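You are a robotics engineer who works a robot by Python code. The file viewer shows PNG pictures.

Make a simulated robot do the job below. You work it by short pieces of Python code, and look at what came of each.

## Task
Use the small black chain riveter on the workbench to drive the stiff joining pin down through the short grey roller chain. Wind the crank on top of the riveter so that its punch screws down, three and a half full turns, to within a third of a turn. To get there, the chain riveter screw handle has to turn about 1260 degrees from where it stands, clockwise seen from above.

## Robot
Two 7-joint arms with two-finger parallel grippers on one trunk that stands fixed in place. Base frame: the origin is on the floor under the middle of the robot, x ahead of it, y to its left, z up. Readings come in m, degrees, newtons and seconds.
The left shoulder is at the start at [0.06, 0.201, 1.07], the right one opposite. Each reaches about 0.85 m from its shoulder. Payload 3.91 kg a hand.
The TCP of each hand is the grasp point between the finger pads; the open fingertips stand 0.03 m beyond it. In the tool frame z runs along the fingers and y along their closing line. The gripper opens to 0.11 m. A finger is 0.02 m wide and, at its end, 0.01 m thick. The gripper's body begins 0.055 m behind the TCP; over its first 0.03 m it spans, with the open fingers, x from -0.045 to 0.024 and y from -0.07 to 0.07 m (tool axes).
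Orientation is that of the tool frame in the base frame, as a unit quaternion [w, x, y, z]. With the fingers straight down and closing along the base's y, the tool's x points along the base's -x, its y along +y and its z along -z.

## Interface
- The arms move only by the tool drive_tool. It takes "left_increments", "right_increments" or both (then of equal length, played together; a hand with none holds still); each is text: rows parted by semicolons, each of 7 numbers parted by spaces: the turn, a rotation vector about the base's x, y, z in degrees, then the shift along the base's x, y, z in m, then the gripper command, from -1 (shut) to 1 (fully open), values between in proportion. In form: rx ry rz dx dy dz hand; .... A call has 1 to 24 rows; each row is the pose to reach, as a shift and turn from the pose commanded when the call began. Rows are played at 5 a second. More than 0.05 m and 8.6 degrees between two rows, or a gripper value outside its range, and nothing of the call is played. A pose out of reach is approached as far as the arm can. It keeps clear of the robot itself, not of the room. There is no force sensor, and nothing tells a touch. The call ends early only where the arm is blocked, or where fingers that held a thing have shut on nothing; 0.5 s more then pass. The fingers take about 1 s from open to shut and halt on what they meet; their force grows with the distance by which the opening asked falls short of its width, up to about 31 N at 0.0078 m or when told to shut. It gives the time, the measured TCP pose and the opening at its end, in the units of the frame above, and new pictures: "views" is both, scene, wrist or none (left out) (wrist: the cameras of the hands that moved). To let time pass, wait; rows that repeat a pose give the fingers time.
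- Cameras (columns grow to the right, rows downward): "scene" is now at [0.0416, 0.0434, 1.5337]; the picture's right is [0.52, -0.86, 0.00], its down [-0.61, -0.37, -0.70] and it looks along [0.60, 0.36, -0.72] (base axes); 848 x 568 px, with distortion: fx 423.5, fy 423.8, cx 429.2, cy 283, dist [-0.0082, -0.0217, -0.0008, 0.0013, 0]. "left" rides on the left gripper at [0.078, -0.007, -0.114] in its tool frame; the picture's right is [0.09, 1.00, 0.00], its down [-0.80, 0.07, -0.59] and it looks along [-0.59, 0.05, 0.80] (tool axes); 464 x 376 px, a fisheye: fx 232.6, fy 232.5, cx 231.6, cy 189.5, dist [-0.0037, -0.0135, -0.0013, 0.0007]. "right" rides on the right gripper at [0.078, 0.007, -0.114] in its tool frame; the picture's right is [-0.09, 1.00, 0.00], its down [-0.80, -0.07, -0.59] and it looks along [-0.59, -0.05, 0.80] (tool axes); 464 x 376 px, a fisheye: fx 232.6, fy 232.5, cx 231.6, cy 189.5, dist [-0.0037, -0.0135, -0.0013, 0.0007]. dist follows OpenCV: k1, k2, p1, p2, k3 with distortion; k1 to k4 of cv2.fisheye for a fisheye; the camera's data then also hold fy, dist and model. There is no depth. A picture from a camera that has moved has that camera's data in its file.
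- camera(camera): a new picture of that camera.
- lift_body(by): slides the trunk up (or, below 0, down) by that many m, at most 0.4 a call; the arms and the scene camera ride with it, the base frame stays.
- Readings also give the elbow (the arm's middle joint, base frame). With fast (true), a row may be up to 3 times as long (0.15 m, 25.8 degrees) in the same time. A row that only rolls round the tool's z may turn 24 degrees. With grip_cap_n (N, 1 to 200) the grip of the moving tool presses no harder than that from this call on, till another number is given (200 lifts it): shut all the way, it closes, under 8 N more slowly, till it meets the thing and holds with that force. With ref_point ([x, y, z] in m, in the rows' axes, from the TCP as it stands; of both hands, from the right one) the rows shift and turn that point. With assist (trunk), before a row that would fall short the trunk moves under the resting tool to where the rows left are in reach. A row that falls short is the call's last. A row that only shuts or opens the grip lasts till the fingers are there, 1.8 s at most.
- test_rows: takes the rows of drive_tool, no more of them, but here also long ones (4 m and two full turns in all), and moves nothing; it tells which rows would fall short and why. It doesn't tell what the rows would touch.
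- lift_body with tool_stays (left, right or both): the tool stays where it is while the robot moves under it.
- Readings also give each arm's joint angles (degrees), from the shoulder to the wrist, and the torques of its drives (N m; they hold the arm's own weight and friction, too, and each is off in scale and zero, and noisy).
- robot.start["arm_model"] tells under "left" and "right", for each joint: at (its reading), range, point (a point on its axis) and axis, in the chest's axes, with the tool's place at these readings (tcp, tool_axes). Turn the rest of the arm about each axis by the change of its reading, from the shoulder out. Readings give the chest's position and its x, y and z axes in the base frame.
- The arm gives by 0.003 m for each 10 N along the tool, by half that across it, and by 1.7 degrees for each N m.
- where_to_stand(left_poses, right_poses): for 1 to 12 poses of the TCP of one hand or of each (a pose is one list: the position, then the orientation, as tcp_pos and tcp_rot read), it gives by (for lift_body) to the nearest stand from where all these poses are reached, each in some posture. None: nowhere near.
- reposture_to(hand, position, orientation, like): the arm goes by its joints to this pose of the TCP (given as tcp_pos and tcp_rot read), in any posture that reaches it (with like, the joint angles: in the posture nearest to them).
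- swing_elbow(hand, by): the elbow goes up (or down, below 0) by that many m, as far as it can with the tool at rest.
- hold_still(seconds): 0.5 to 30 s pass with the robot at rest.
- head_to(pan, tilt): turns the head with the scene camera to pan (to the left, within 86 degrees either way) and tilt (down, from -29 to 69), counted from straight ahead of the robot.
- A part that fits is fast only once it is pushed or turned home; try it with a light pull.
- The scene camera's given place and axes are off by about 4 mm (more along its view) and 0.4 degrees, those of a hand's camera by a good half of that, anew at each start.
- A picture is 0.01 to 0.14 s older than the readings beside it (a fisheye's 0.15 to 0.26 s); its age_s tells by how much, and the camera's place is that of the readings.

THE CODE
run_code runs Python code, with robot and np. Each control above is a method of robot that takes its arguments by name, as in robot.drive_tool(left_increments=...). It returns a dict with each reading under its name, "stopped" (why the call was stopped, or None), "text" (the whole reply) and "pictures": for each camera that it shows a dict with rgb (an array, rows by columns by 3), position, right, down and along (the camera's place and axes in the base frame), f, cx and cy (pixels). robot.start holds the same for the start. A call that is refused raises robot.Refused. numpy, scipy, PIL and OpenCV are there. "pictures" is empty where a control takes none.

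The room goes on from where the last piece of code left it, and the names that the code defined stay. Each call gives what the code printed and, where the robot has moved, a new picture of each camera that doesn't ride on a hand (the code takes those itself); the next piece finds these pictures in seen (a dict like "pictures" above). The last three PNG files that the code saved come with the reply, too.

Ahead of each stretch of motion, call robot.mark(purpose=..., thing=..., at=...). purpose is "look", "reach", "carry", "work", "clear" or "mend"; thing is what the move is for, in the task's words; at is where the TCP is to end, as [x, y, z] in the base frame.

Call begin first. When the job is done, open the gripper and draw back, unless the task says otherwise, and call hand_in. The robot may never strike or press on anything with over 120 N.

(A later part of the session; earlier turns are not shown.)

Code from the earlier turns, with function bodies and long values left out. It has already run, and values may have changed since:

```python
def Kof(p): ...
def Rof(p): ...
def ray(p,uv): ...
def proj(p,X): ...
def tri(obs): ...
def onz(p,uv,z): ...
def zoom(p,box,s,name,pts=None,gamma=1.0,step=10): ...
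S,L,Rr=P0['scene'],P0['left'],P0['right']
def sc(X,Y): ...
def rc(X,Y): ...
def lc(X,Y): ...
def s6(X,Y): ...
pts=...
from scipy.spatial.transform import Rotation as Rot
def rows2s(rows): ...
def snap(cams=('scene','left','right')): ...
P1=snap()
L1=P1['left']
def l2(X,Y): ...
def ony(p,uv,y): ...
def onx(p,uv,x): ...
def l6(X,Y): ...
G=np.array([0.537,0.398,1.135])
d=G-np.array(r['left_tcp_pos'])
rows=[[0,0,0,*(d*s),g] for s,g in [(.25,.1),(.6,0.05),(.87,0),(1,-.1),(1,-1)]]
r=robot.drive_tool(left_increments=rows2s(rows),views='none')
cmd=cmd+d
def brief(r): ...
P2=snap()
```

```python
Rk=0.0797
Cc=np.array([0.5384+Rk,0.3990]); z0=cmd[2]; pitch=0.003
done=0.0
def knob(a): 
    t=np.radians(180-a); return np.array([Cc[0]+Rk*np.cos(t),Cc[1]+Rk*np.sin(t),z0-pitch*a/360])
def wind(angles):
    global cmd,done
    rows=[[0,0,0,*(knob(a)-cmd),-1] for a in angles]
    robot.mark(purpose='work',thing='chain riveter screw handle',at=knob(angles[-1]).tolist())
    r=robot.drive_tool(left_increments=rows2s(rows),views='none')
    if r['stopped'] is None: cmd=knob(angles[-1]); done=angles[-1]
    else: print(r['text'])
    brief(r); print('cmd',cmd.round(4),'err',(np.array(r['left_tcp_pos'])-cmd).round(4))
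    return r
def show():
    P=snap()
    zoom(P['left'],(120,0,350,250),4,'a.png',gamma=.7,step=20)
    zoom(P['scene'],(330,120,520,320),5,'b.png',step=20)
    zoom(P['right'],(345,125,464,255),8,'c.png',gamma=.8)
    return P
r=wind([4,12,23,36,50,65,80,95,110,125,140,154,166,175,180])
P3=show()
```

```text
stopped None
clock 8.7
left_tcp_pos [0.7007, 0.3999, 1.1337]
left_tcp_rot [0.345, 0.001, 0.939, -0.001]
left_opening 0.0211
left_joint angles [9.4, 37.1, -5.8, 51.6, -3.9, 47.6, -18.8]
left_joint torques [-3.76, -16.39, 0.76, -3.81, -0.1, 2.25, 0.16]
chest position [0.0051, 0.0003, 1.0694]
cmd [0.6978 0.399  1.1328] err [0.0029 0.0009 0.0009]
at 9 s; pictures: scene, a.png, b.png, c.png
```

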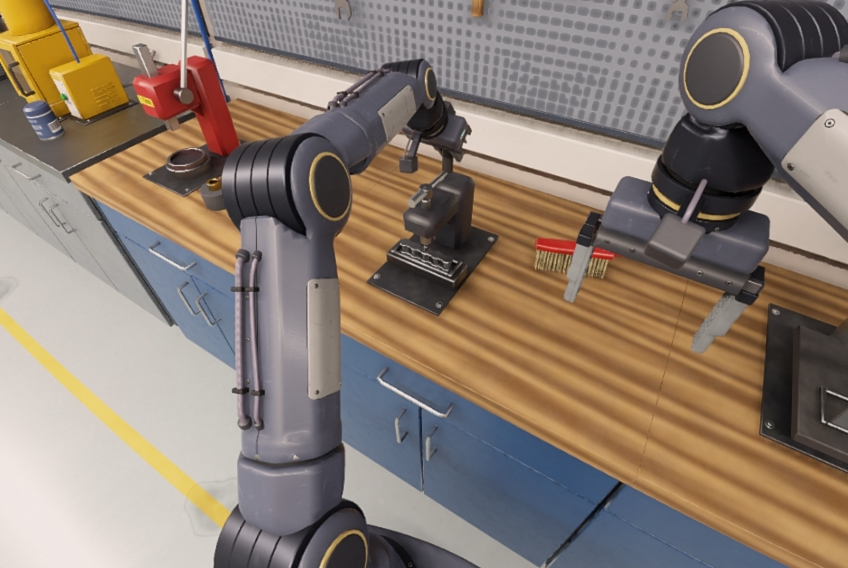

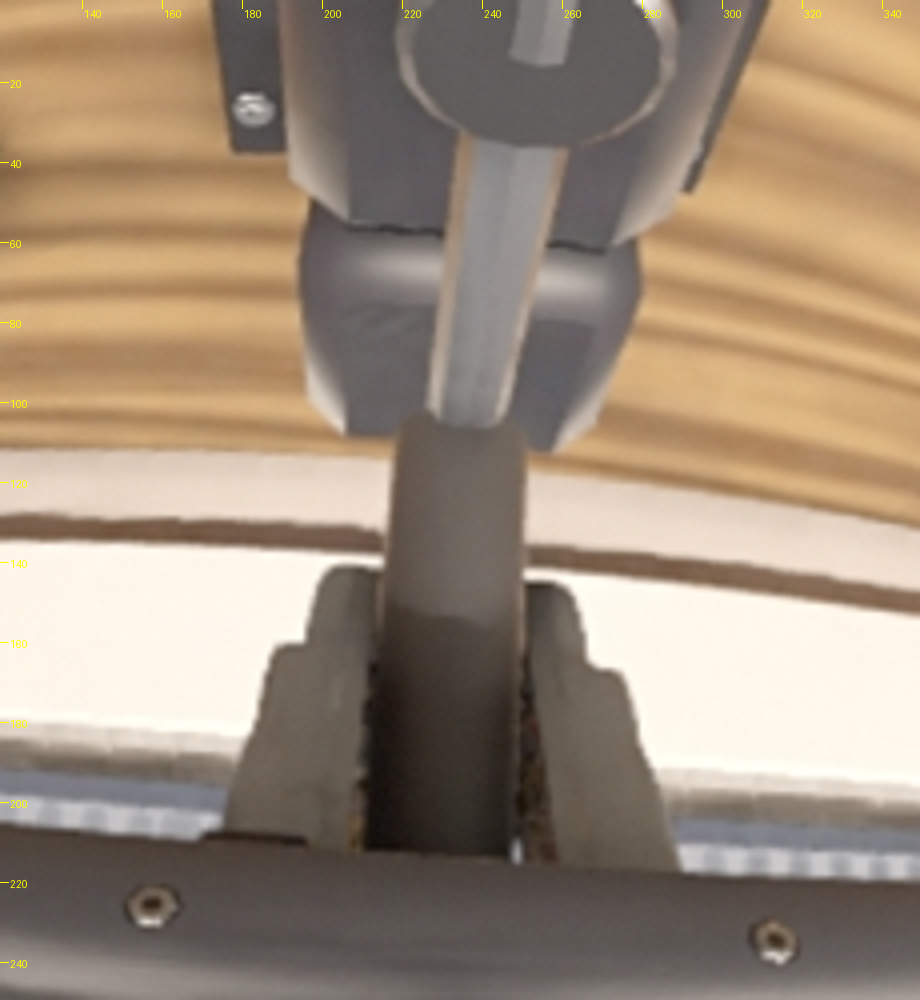

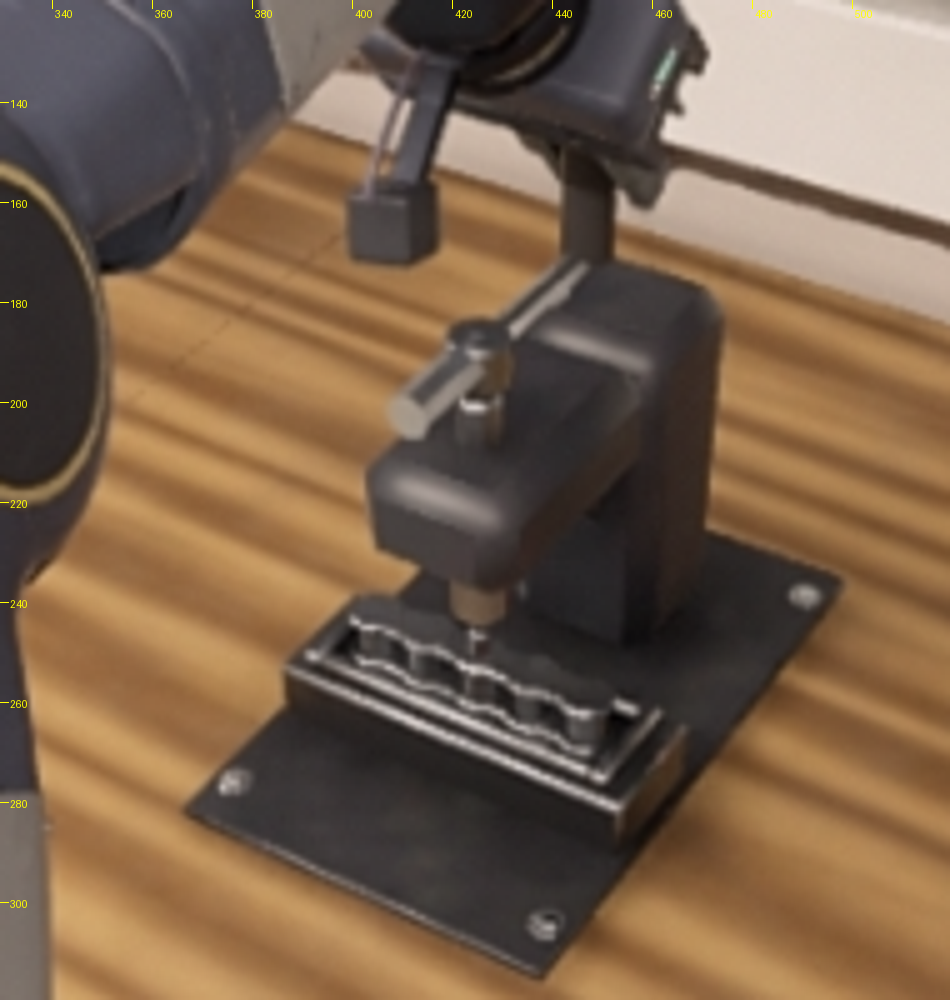

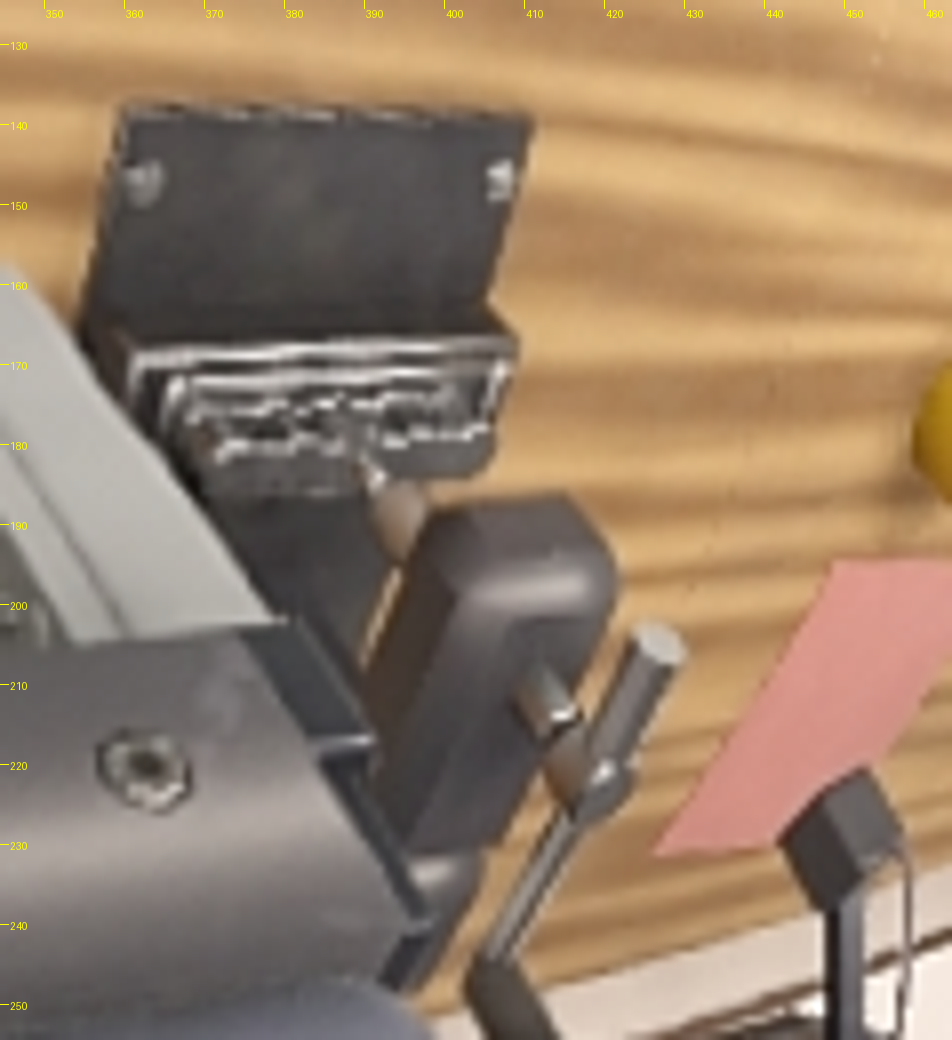

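```python
def s5(X,Y): return (330+X/5-.5,120+Y/5-.5)
def l4(X,Y): return (120+X/4-.5,Y/4-.5)
def r8(X,Y): return (345+X/8-.5,125+Y/8-.5)
print('scene knob0',ony(P2['scene'],s5(362,420),.399),'knob180',ony(P3['scene'],s5(587,220),.399))
print('scene hub',ony(P2['scene'],s5(484,338),.399),ony(P3['scene'],s5(479,341),.399))
print('right knob0',ony(P2['right'],r8(709,541),.399),'knob180',ony(P3['right'],r8(494,982),.399))
print('left screw',onz(P2['left'],l4(281,367),.887),onz(P3['left'],l4(253,108),.887))
print('left hub',onz(P3['left'],l4(537,48),1.0905))
def jac(q):
    m=robot.start['arm_model']['left']
    pt=np.array(m['point']);ax=np.array(m['axis']);t=np.array(m['tcp'])
    for i in range(7):
        R=Rot.from_rotvec(ax[i]*np.radians(q[i]-m['at'][i]))
        for j in range(i+1,7): pt[j]=pt[i]+R.apply(pt[j]-pt[i]);ax[j]=R.apply(ax[j])
        t=pt[i]+R.apply(t-pt[i])
    return np.array([np.cross(ax[i],t-pt[i]) for i in range(7)]),t
print(jac(r['left_joint angles'])[0].round(3))
```

```text
scene knob0 [0.53927817 0.399      1.10326849] knob180 [0.70192608 0.399      1.09895633]
scene hub [0.62028942 0.399      1.0910353 ] [0.62067209 0.399      1.08943038]
right knob0 [0.53280318 0.399      1.08783242] knob180 [0.69642233 0.399      1.09131353]
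left screw [0.78015961 0.31933714 0.887     ] [0.7819719  0.31979114 0.887     ]
left hub [0.61976394 0.39973116 1.0905    ]
[[-0.161  0.599 -0.218]
 [ 0.13  -0.204 -0.622]
 [ 0.116 -0.416  0.116]
 [-0.142 -0.162 -0.424]
 [ 0.037 -0.143  0.032]
 [-0.148 -0.065 -0.126]
 [ 0.     0.     0.   ]]
at 9 s; pictures: none, as the robot has not moved
```

```python
Rk=0.082; Cc=np.array([0.6193,0.3992]); z0=1.1349; pitch=0.003
def prof(total,n=24):
    w=np.ones(n); w[:2]=[.4,.75]; w[-2:]=[.75,.4]
    return list(done+np.cumsum(w)/w.sum()*total)
r=wind(prof(360))
P4=show()
```

```text
stopped None
clock 13.9
left_tcp_pos [0.7004, 0.4003, 1.1329]
left_tcp_rot [0.342, 0.002, 0.94, 0.0]
left_opening 0.0211
left_joint angles [5.8, 38.0, -13.9, 51.0, 3.4, 47.9, -22.3]
left_joint torques [-6.83, -13.15, 1.92, -5.72, 0.52, -0.09, 0.17]
chest position [0.0018, 0.0029, 1.0707]
cmd [0.7013 0.3992 1.1304] err [-0.0009  0.0011  0.0025]
at 14 s; pictures: scene, a.png, b.png, c.png
```

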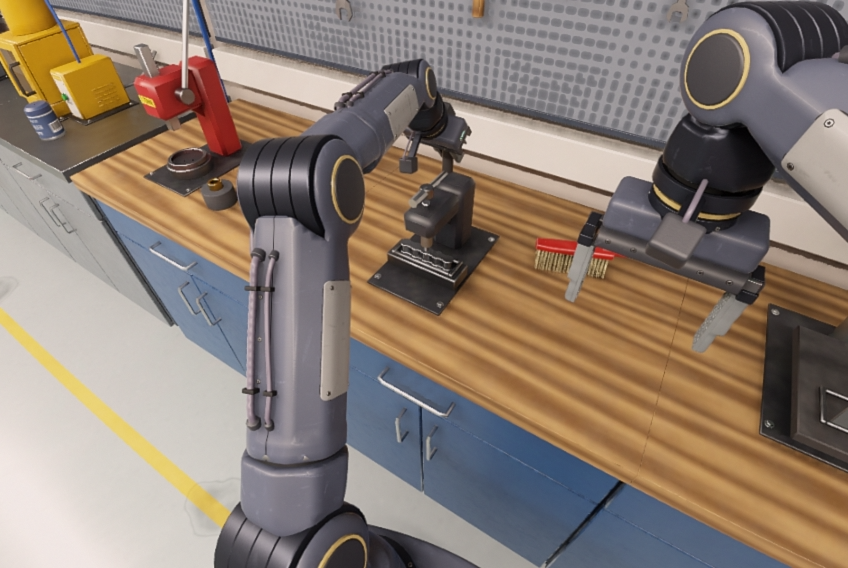

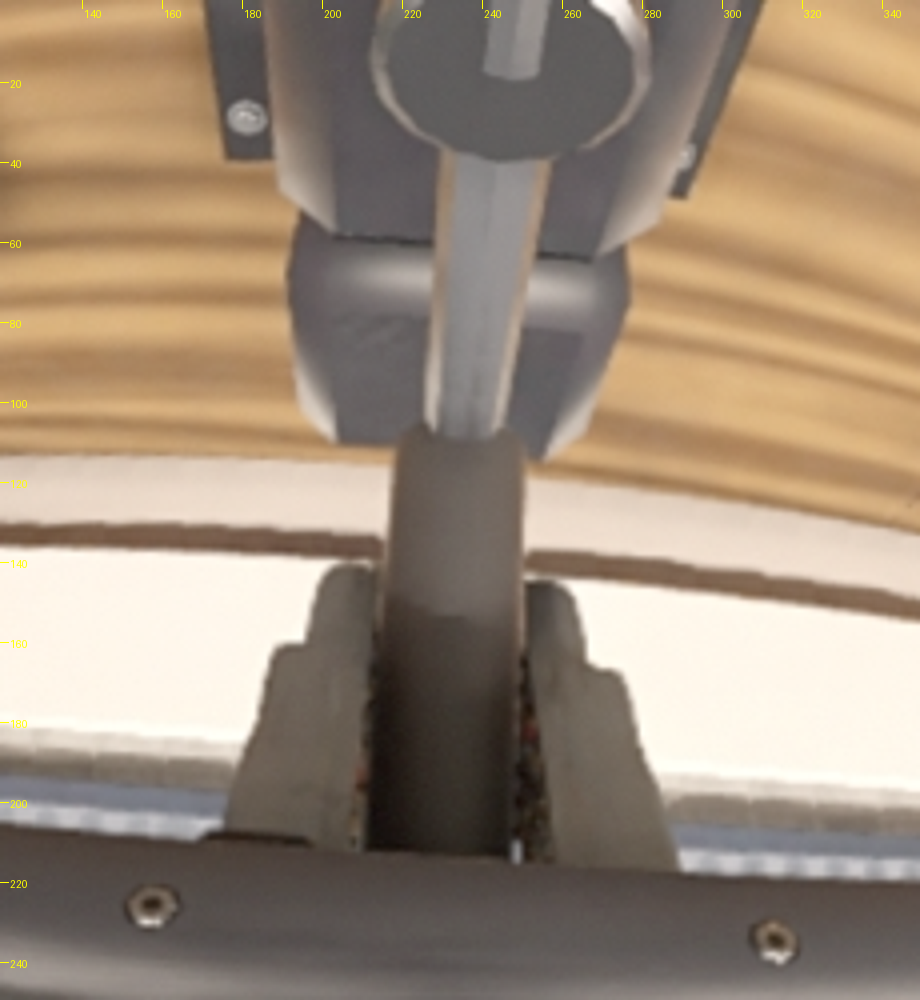

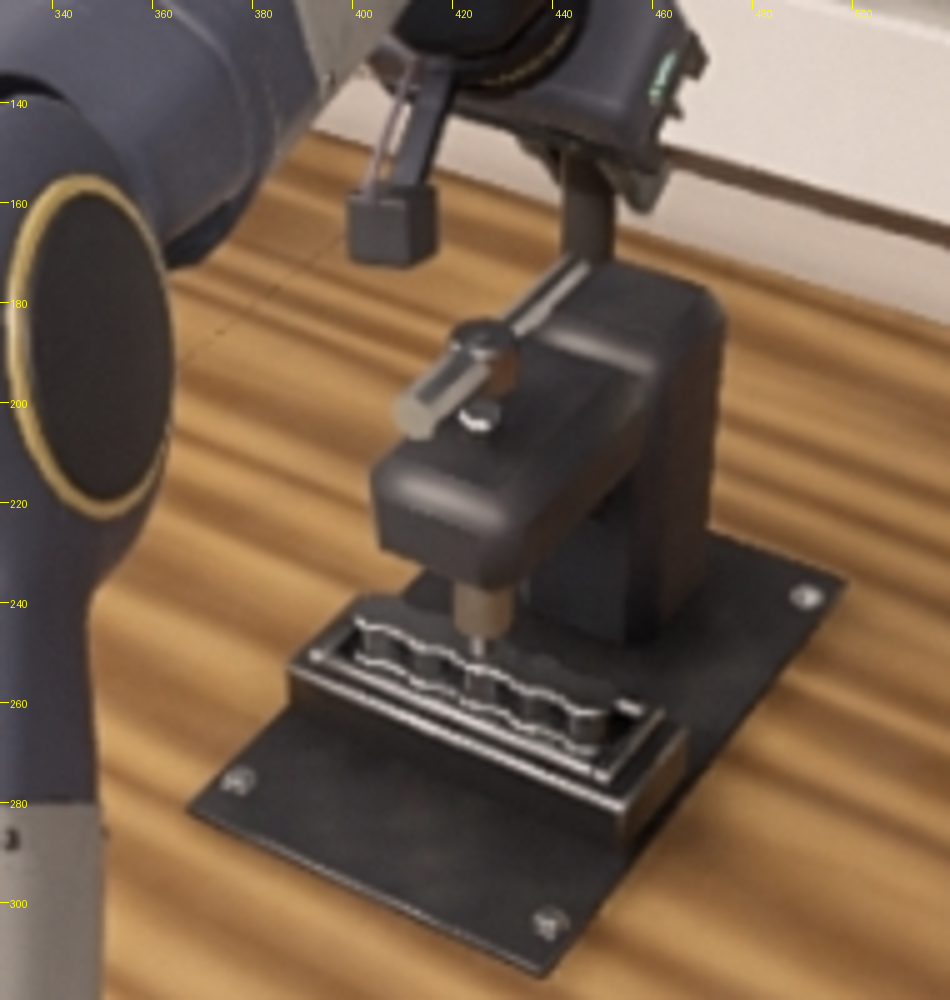

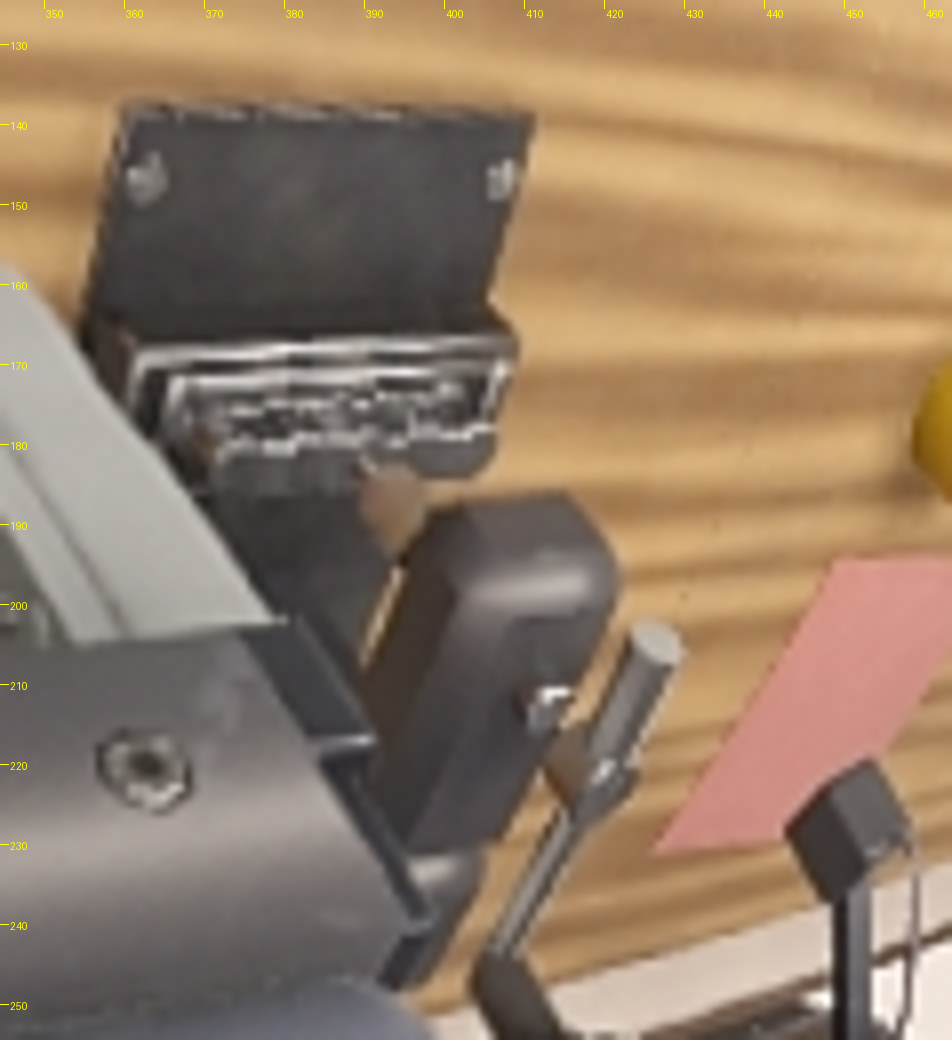

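```python
z0=1.1332; pitch=0.0
r=wind(prof(360))
P5=show()
```

```text
stopped None
clock 19.1
left_tcp_pos [0.7061, 0.3988, 1.1343]
left_tcp_rot [0.343, 0.001, 0.939, -0.001]
left_opening 0.021
left_joint angles [1.5, 39.1, -23.4, 50.4, 12.1, 48.6, -26.0]
left_joint torques [-5.21, -17.83, 0.27, -3.86, 0.02, 2.05, 0.16]
chest position [0.0054, 0.0015, 1.0708]
cmd [0.7013 0.3992 1.1332] err [ 0.0048 -0.0004  0.0011]
at 19 s; pictures: scene, a.png, b.png, c.png
```

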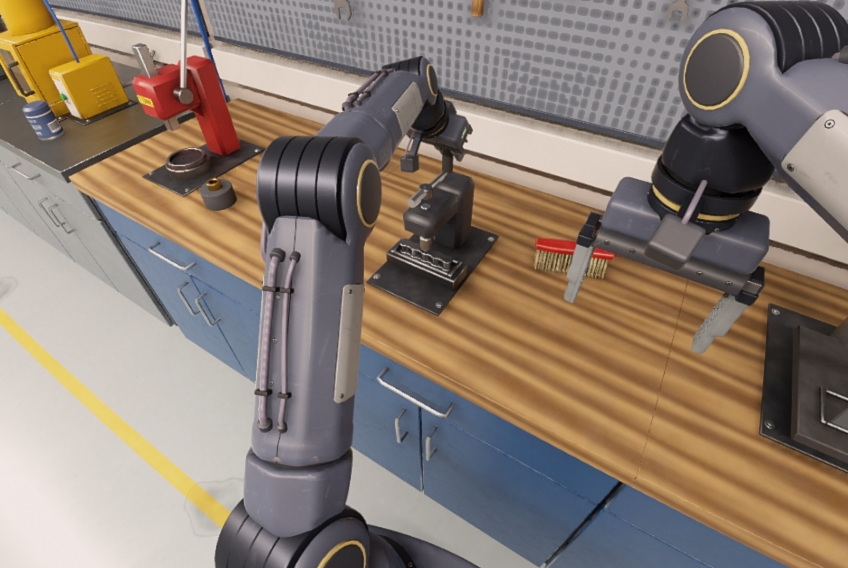

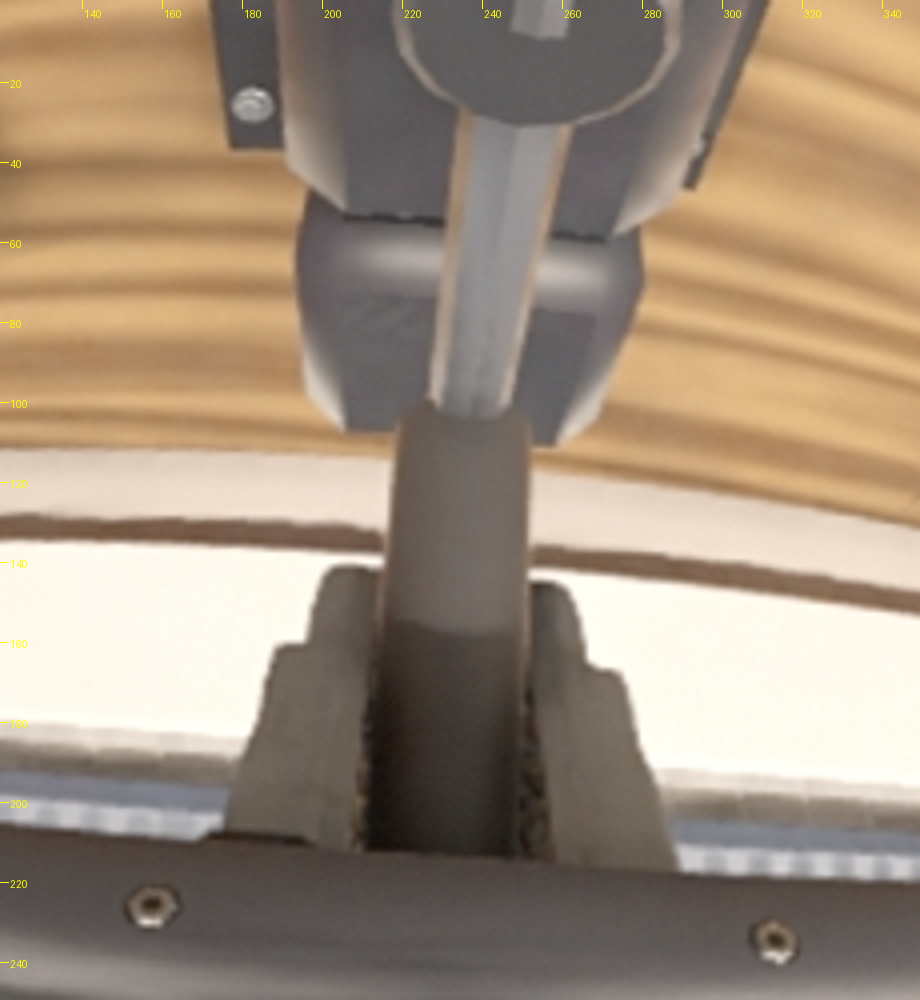

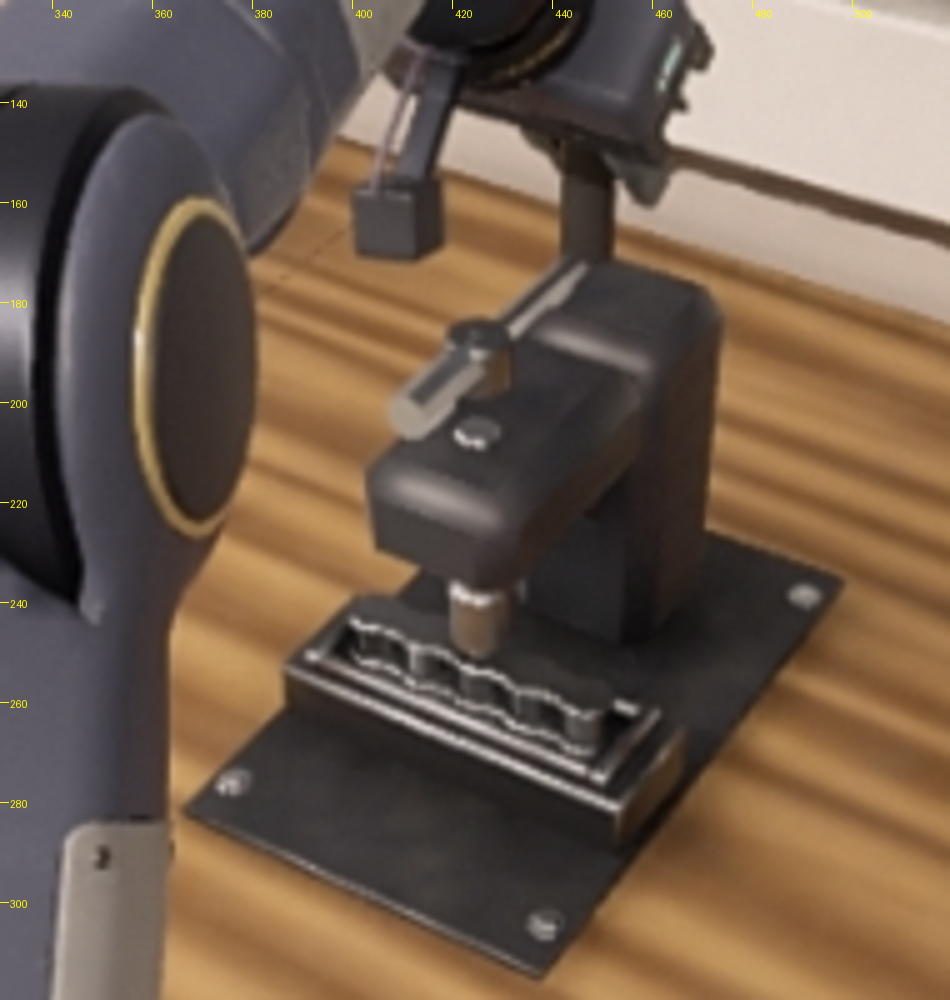

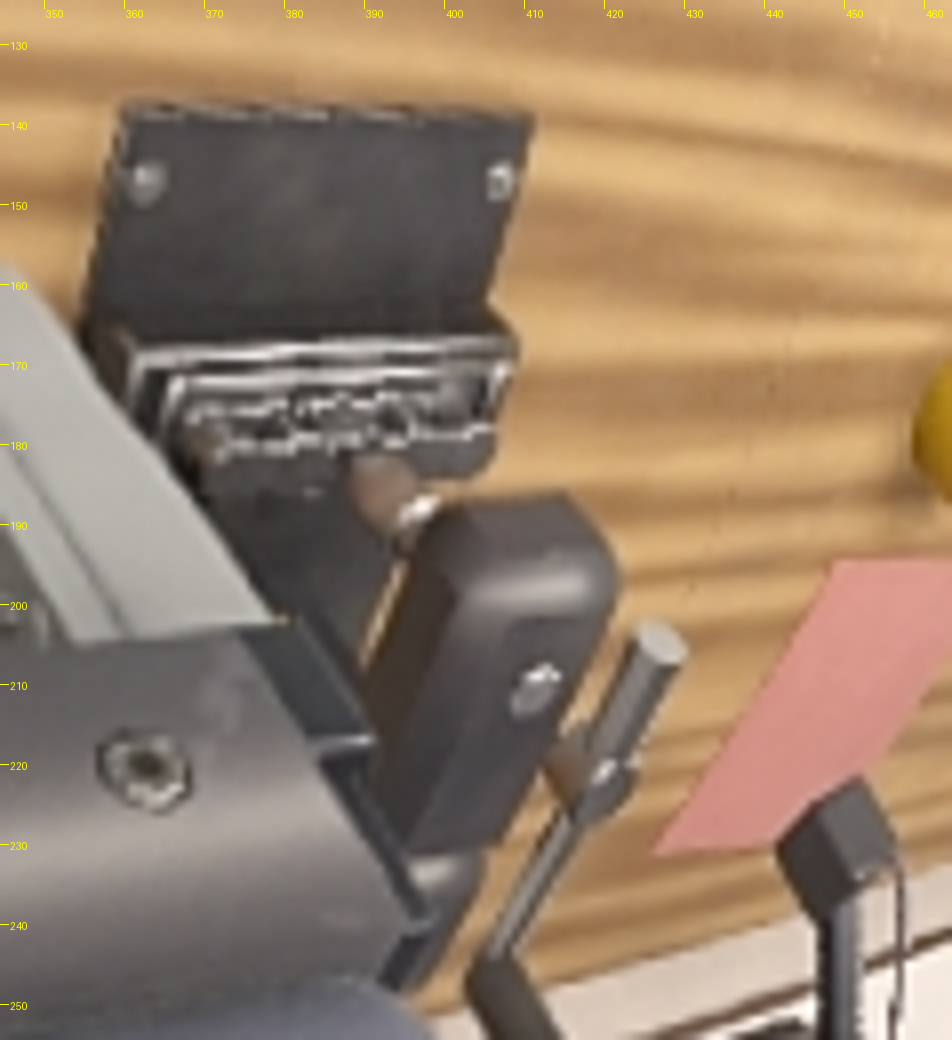

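```python
Cc=np.array([0.6223,0.3990]); z0=1.1335
A=prof(360)
t=robot.test_rows(left_increments=rows2s([[0,0,0,*(knob(a)-cmd),-1] for a in A]))
print(t['text'])
if 'every row is in reach' in t['text']:
    r=wind(A); print(done)
    P6=show()
```

```text
every row is in reach
stopped None
clock 24.3
left_tcp_pos [0.7047, 0.4132, 1.1345]
left_tcp_rot [0.343, -0.002, 0.939, 0.0]
left_opening 0.0217
left_joint angles [-0.3, 40.7, -30.7, 48.3, 19.2, 50.5, -29.3]
left_joint torques [-18.1, -11.2, 9.07, -1.98, 3.06, 4.04, 0.04]
chest position [0.004, 0.0043, 1.0705]
cmd [0.7043 0.399  1.1335] err [0.0004 0.0142 0.001 ]
1260.0
at 24 s; pictures: scene, a.png, b.png, c.png
```

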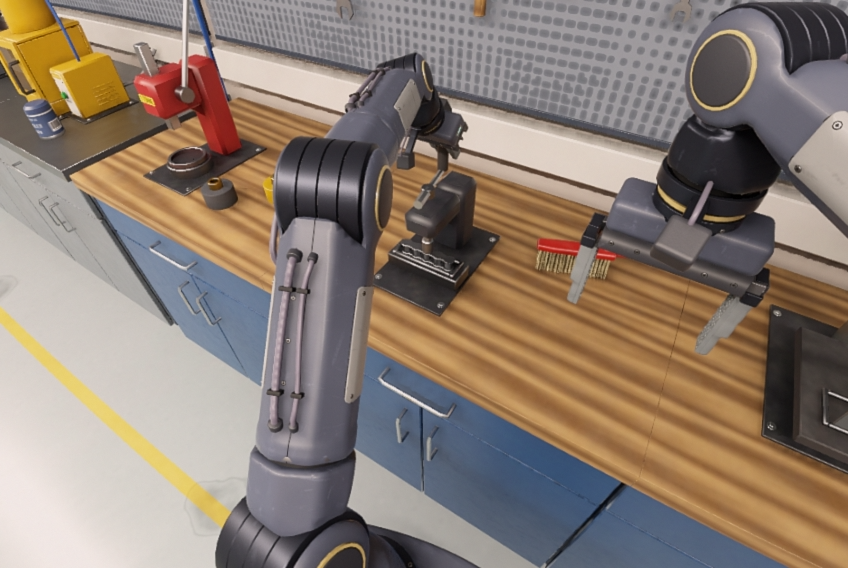

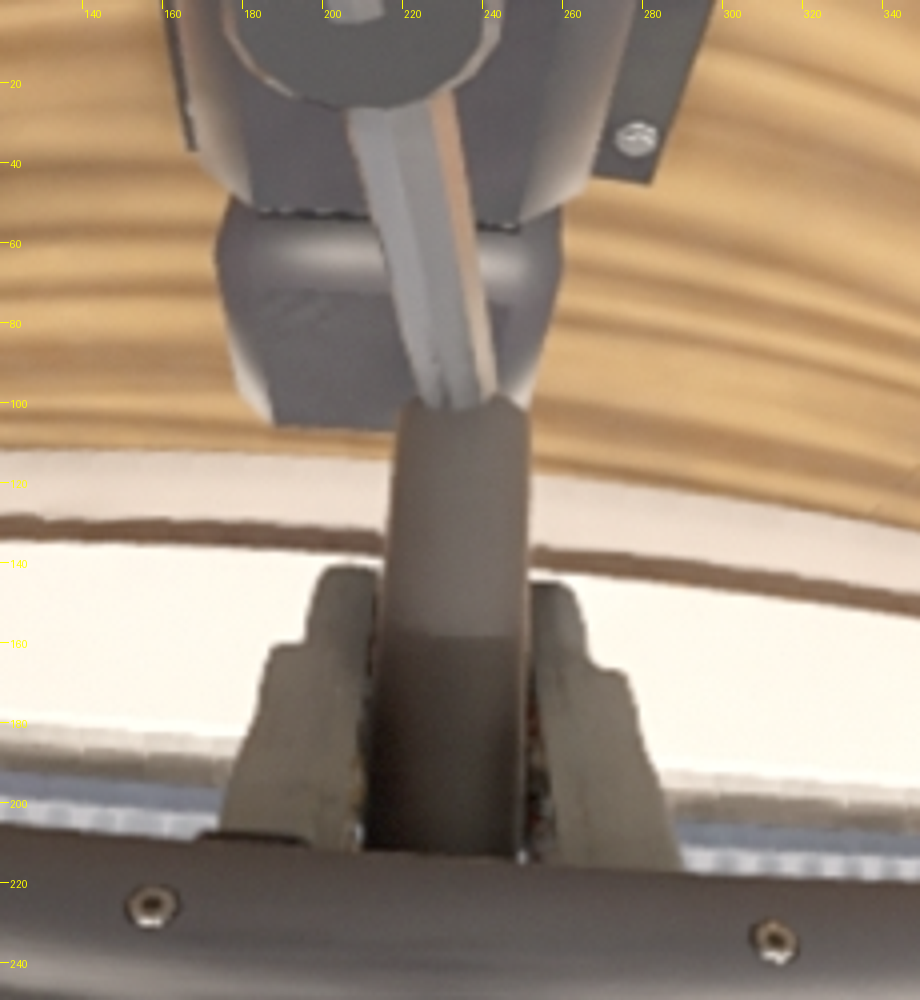

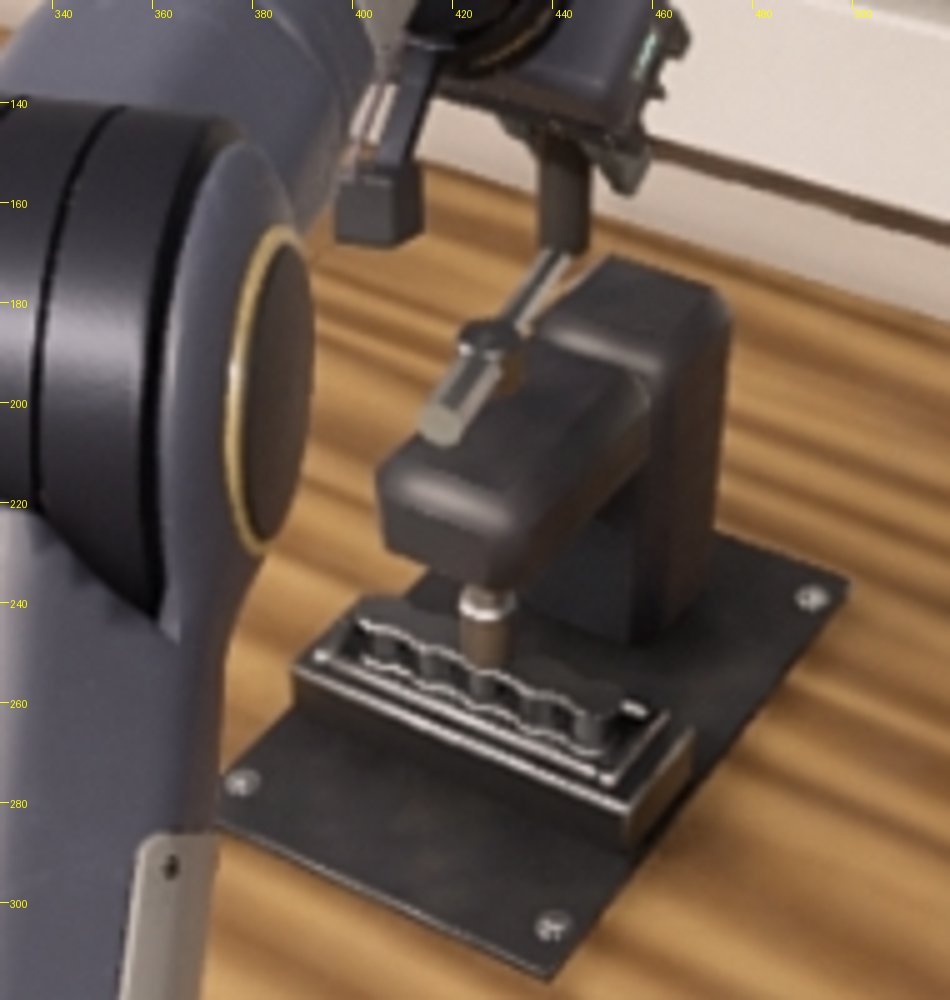

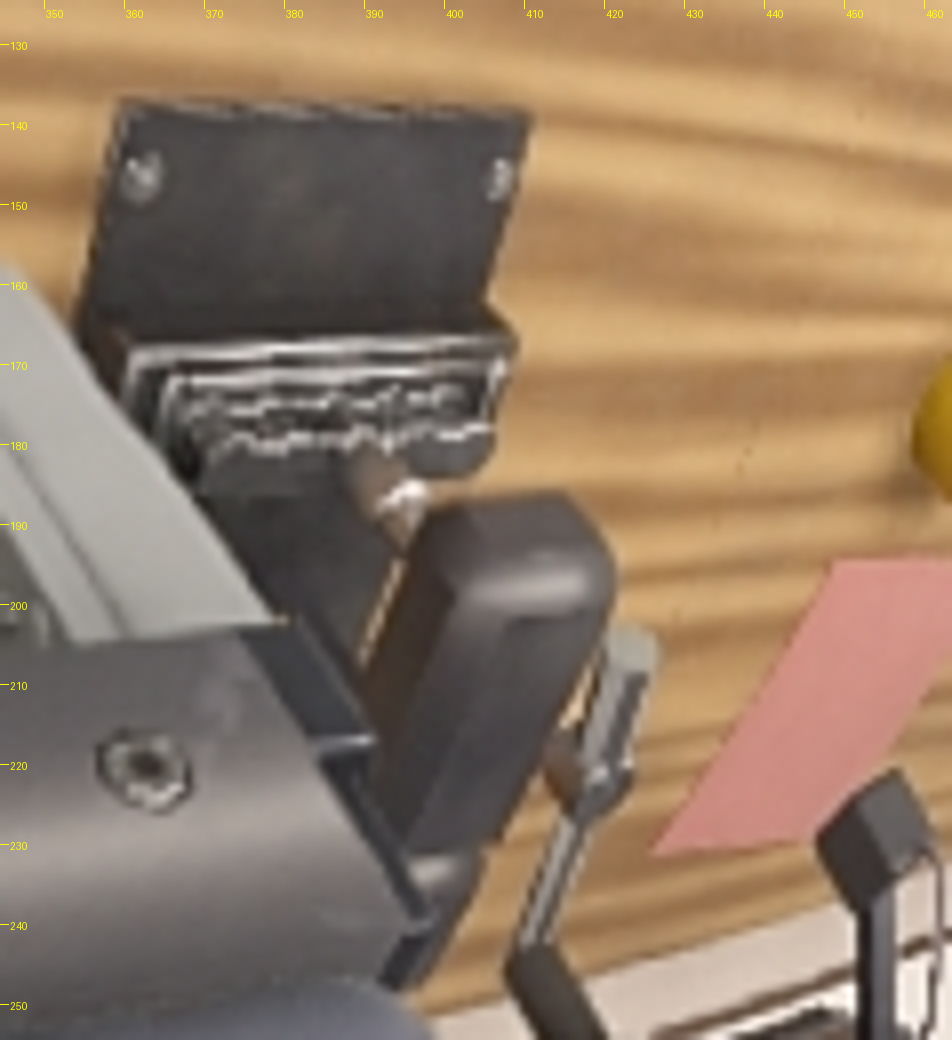

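```python
dy=0.013
end=np.array([-0.16,dy,0.115])
rows=[[0,0,0,0,dy,0,-0.5],[0,0,0,0,dy,0,0.1]]
for dx,dz,g in [(-.006,.007,.3),(-.022,.026,.5),(-.046,.052,.7),(-.076,.077,.9),(-.108,.097,1),(-.136,.109,1),(-.154,.114,1),(-.16,.115,1)]:
    rows.append([0,0,0,dx,dy,dz,g])
robot.mark(purpose='clear',thing='chain riveter screw handle',at=(cmd+end).tolist())
r=robot.drive_tool(left_increments=rows2s(rows),views='none')
brief(r)
P7=show()
```

```text
stopped None
clock 27.4
left_tcp_pos [0.5429, 0.4126, 1.2497]
left_tcp_rot [0.341, 0.0, 0.94, -0.001]
left_opening 0.11
left_joint angles [-15.3, 10.2, -35.2, 71.1, 2.9, 56.6, -25.1]
left_joint torques [-3.08, -6.43, 1.83, -7.51, 0.22, -0.65, 0.03]
chest position [0.0023, -0.0001, 1.0705]
at 27 s; pictures: scene, a.png, b.png, c.png
```

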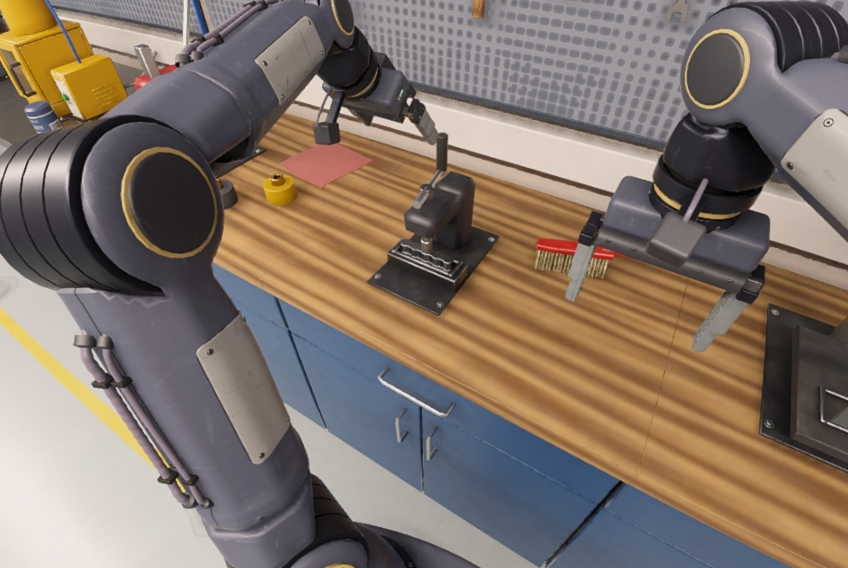

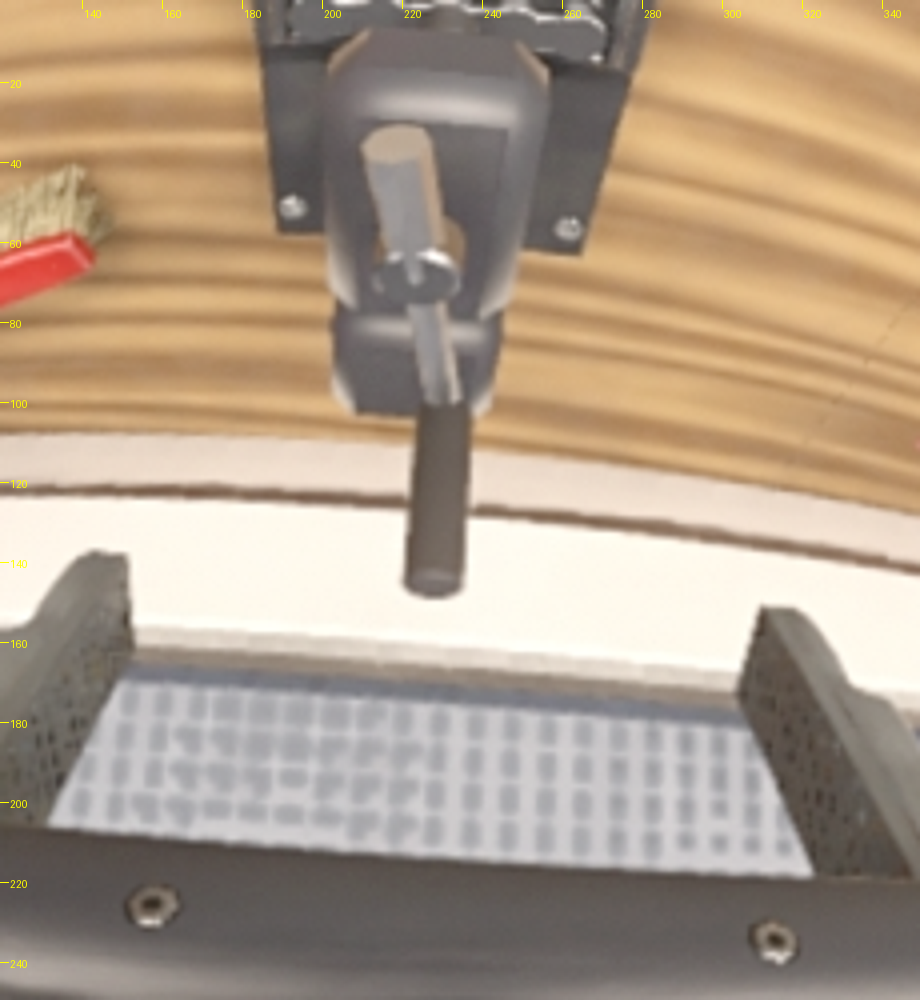

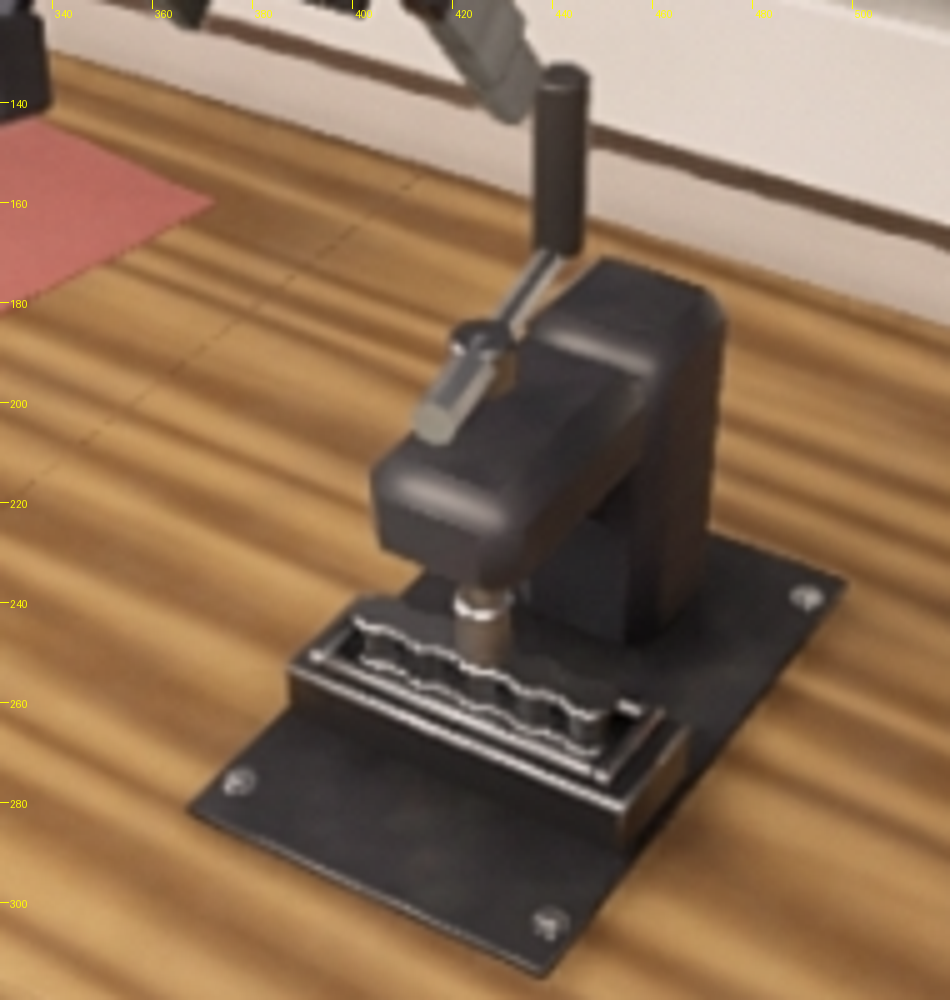

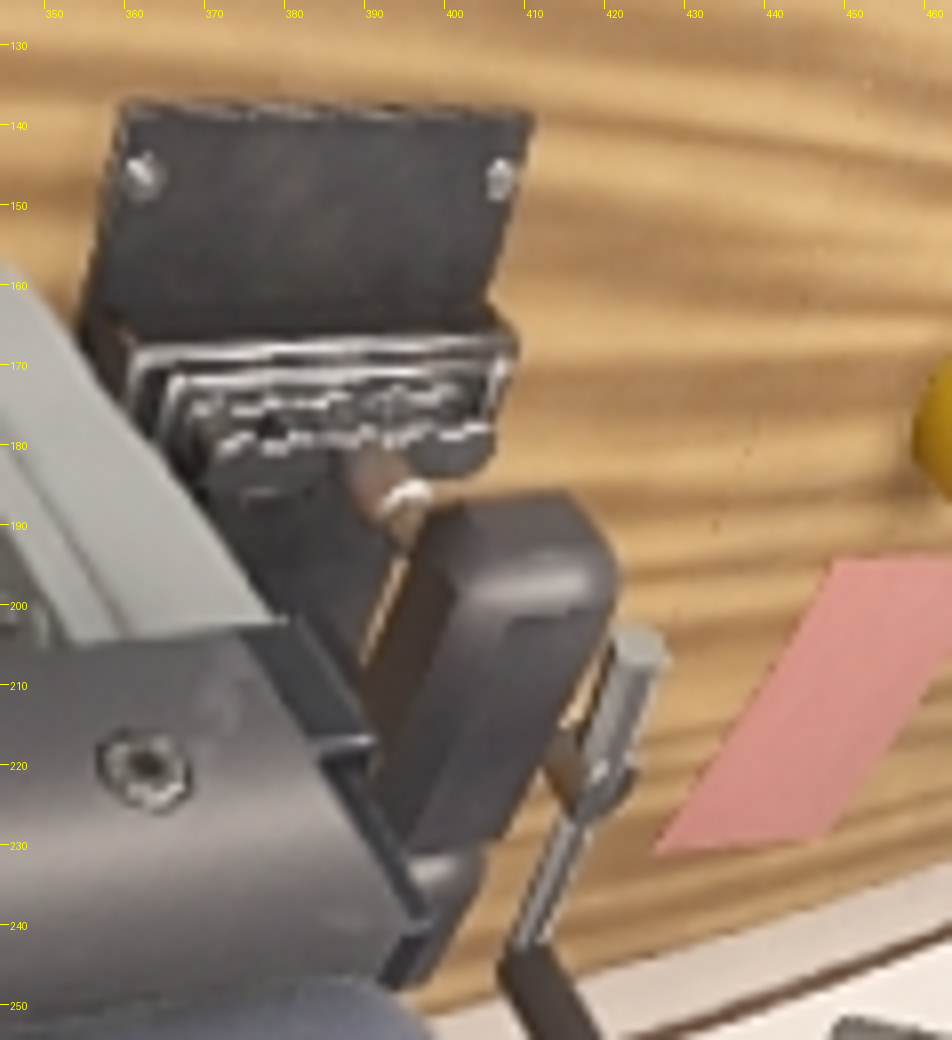

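```python
k,e=tri([(P7['scene'],s5(562,78)),(P7['left'],l4(434,584))]);h,e2=tri([(P7['scene'],s5(482,340)),(P7['left'],l4(416,278))])
print(k,e,h,e2,'turned',1260-np.degrees(np.arctan2(k[1]-h[1],k[0]-h[0])))
```

```text
[0.70000667 0.41226833 1.15539108] [array([-0. ,  0.4]), array([0.1, 0.5])] [0.61802089 0.39812881 1.09138298] [array([-0.1,  0.3]), array([-0.1,  0.4])] turned 1250.214850891984
at 27 s; pictures: none, as the robot has not moved
```

Request:
hand_in()

```text
Handed in.
```

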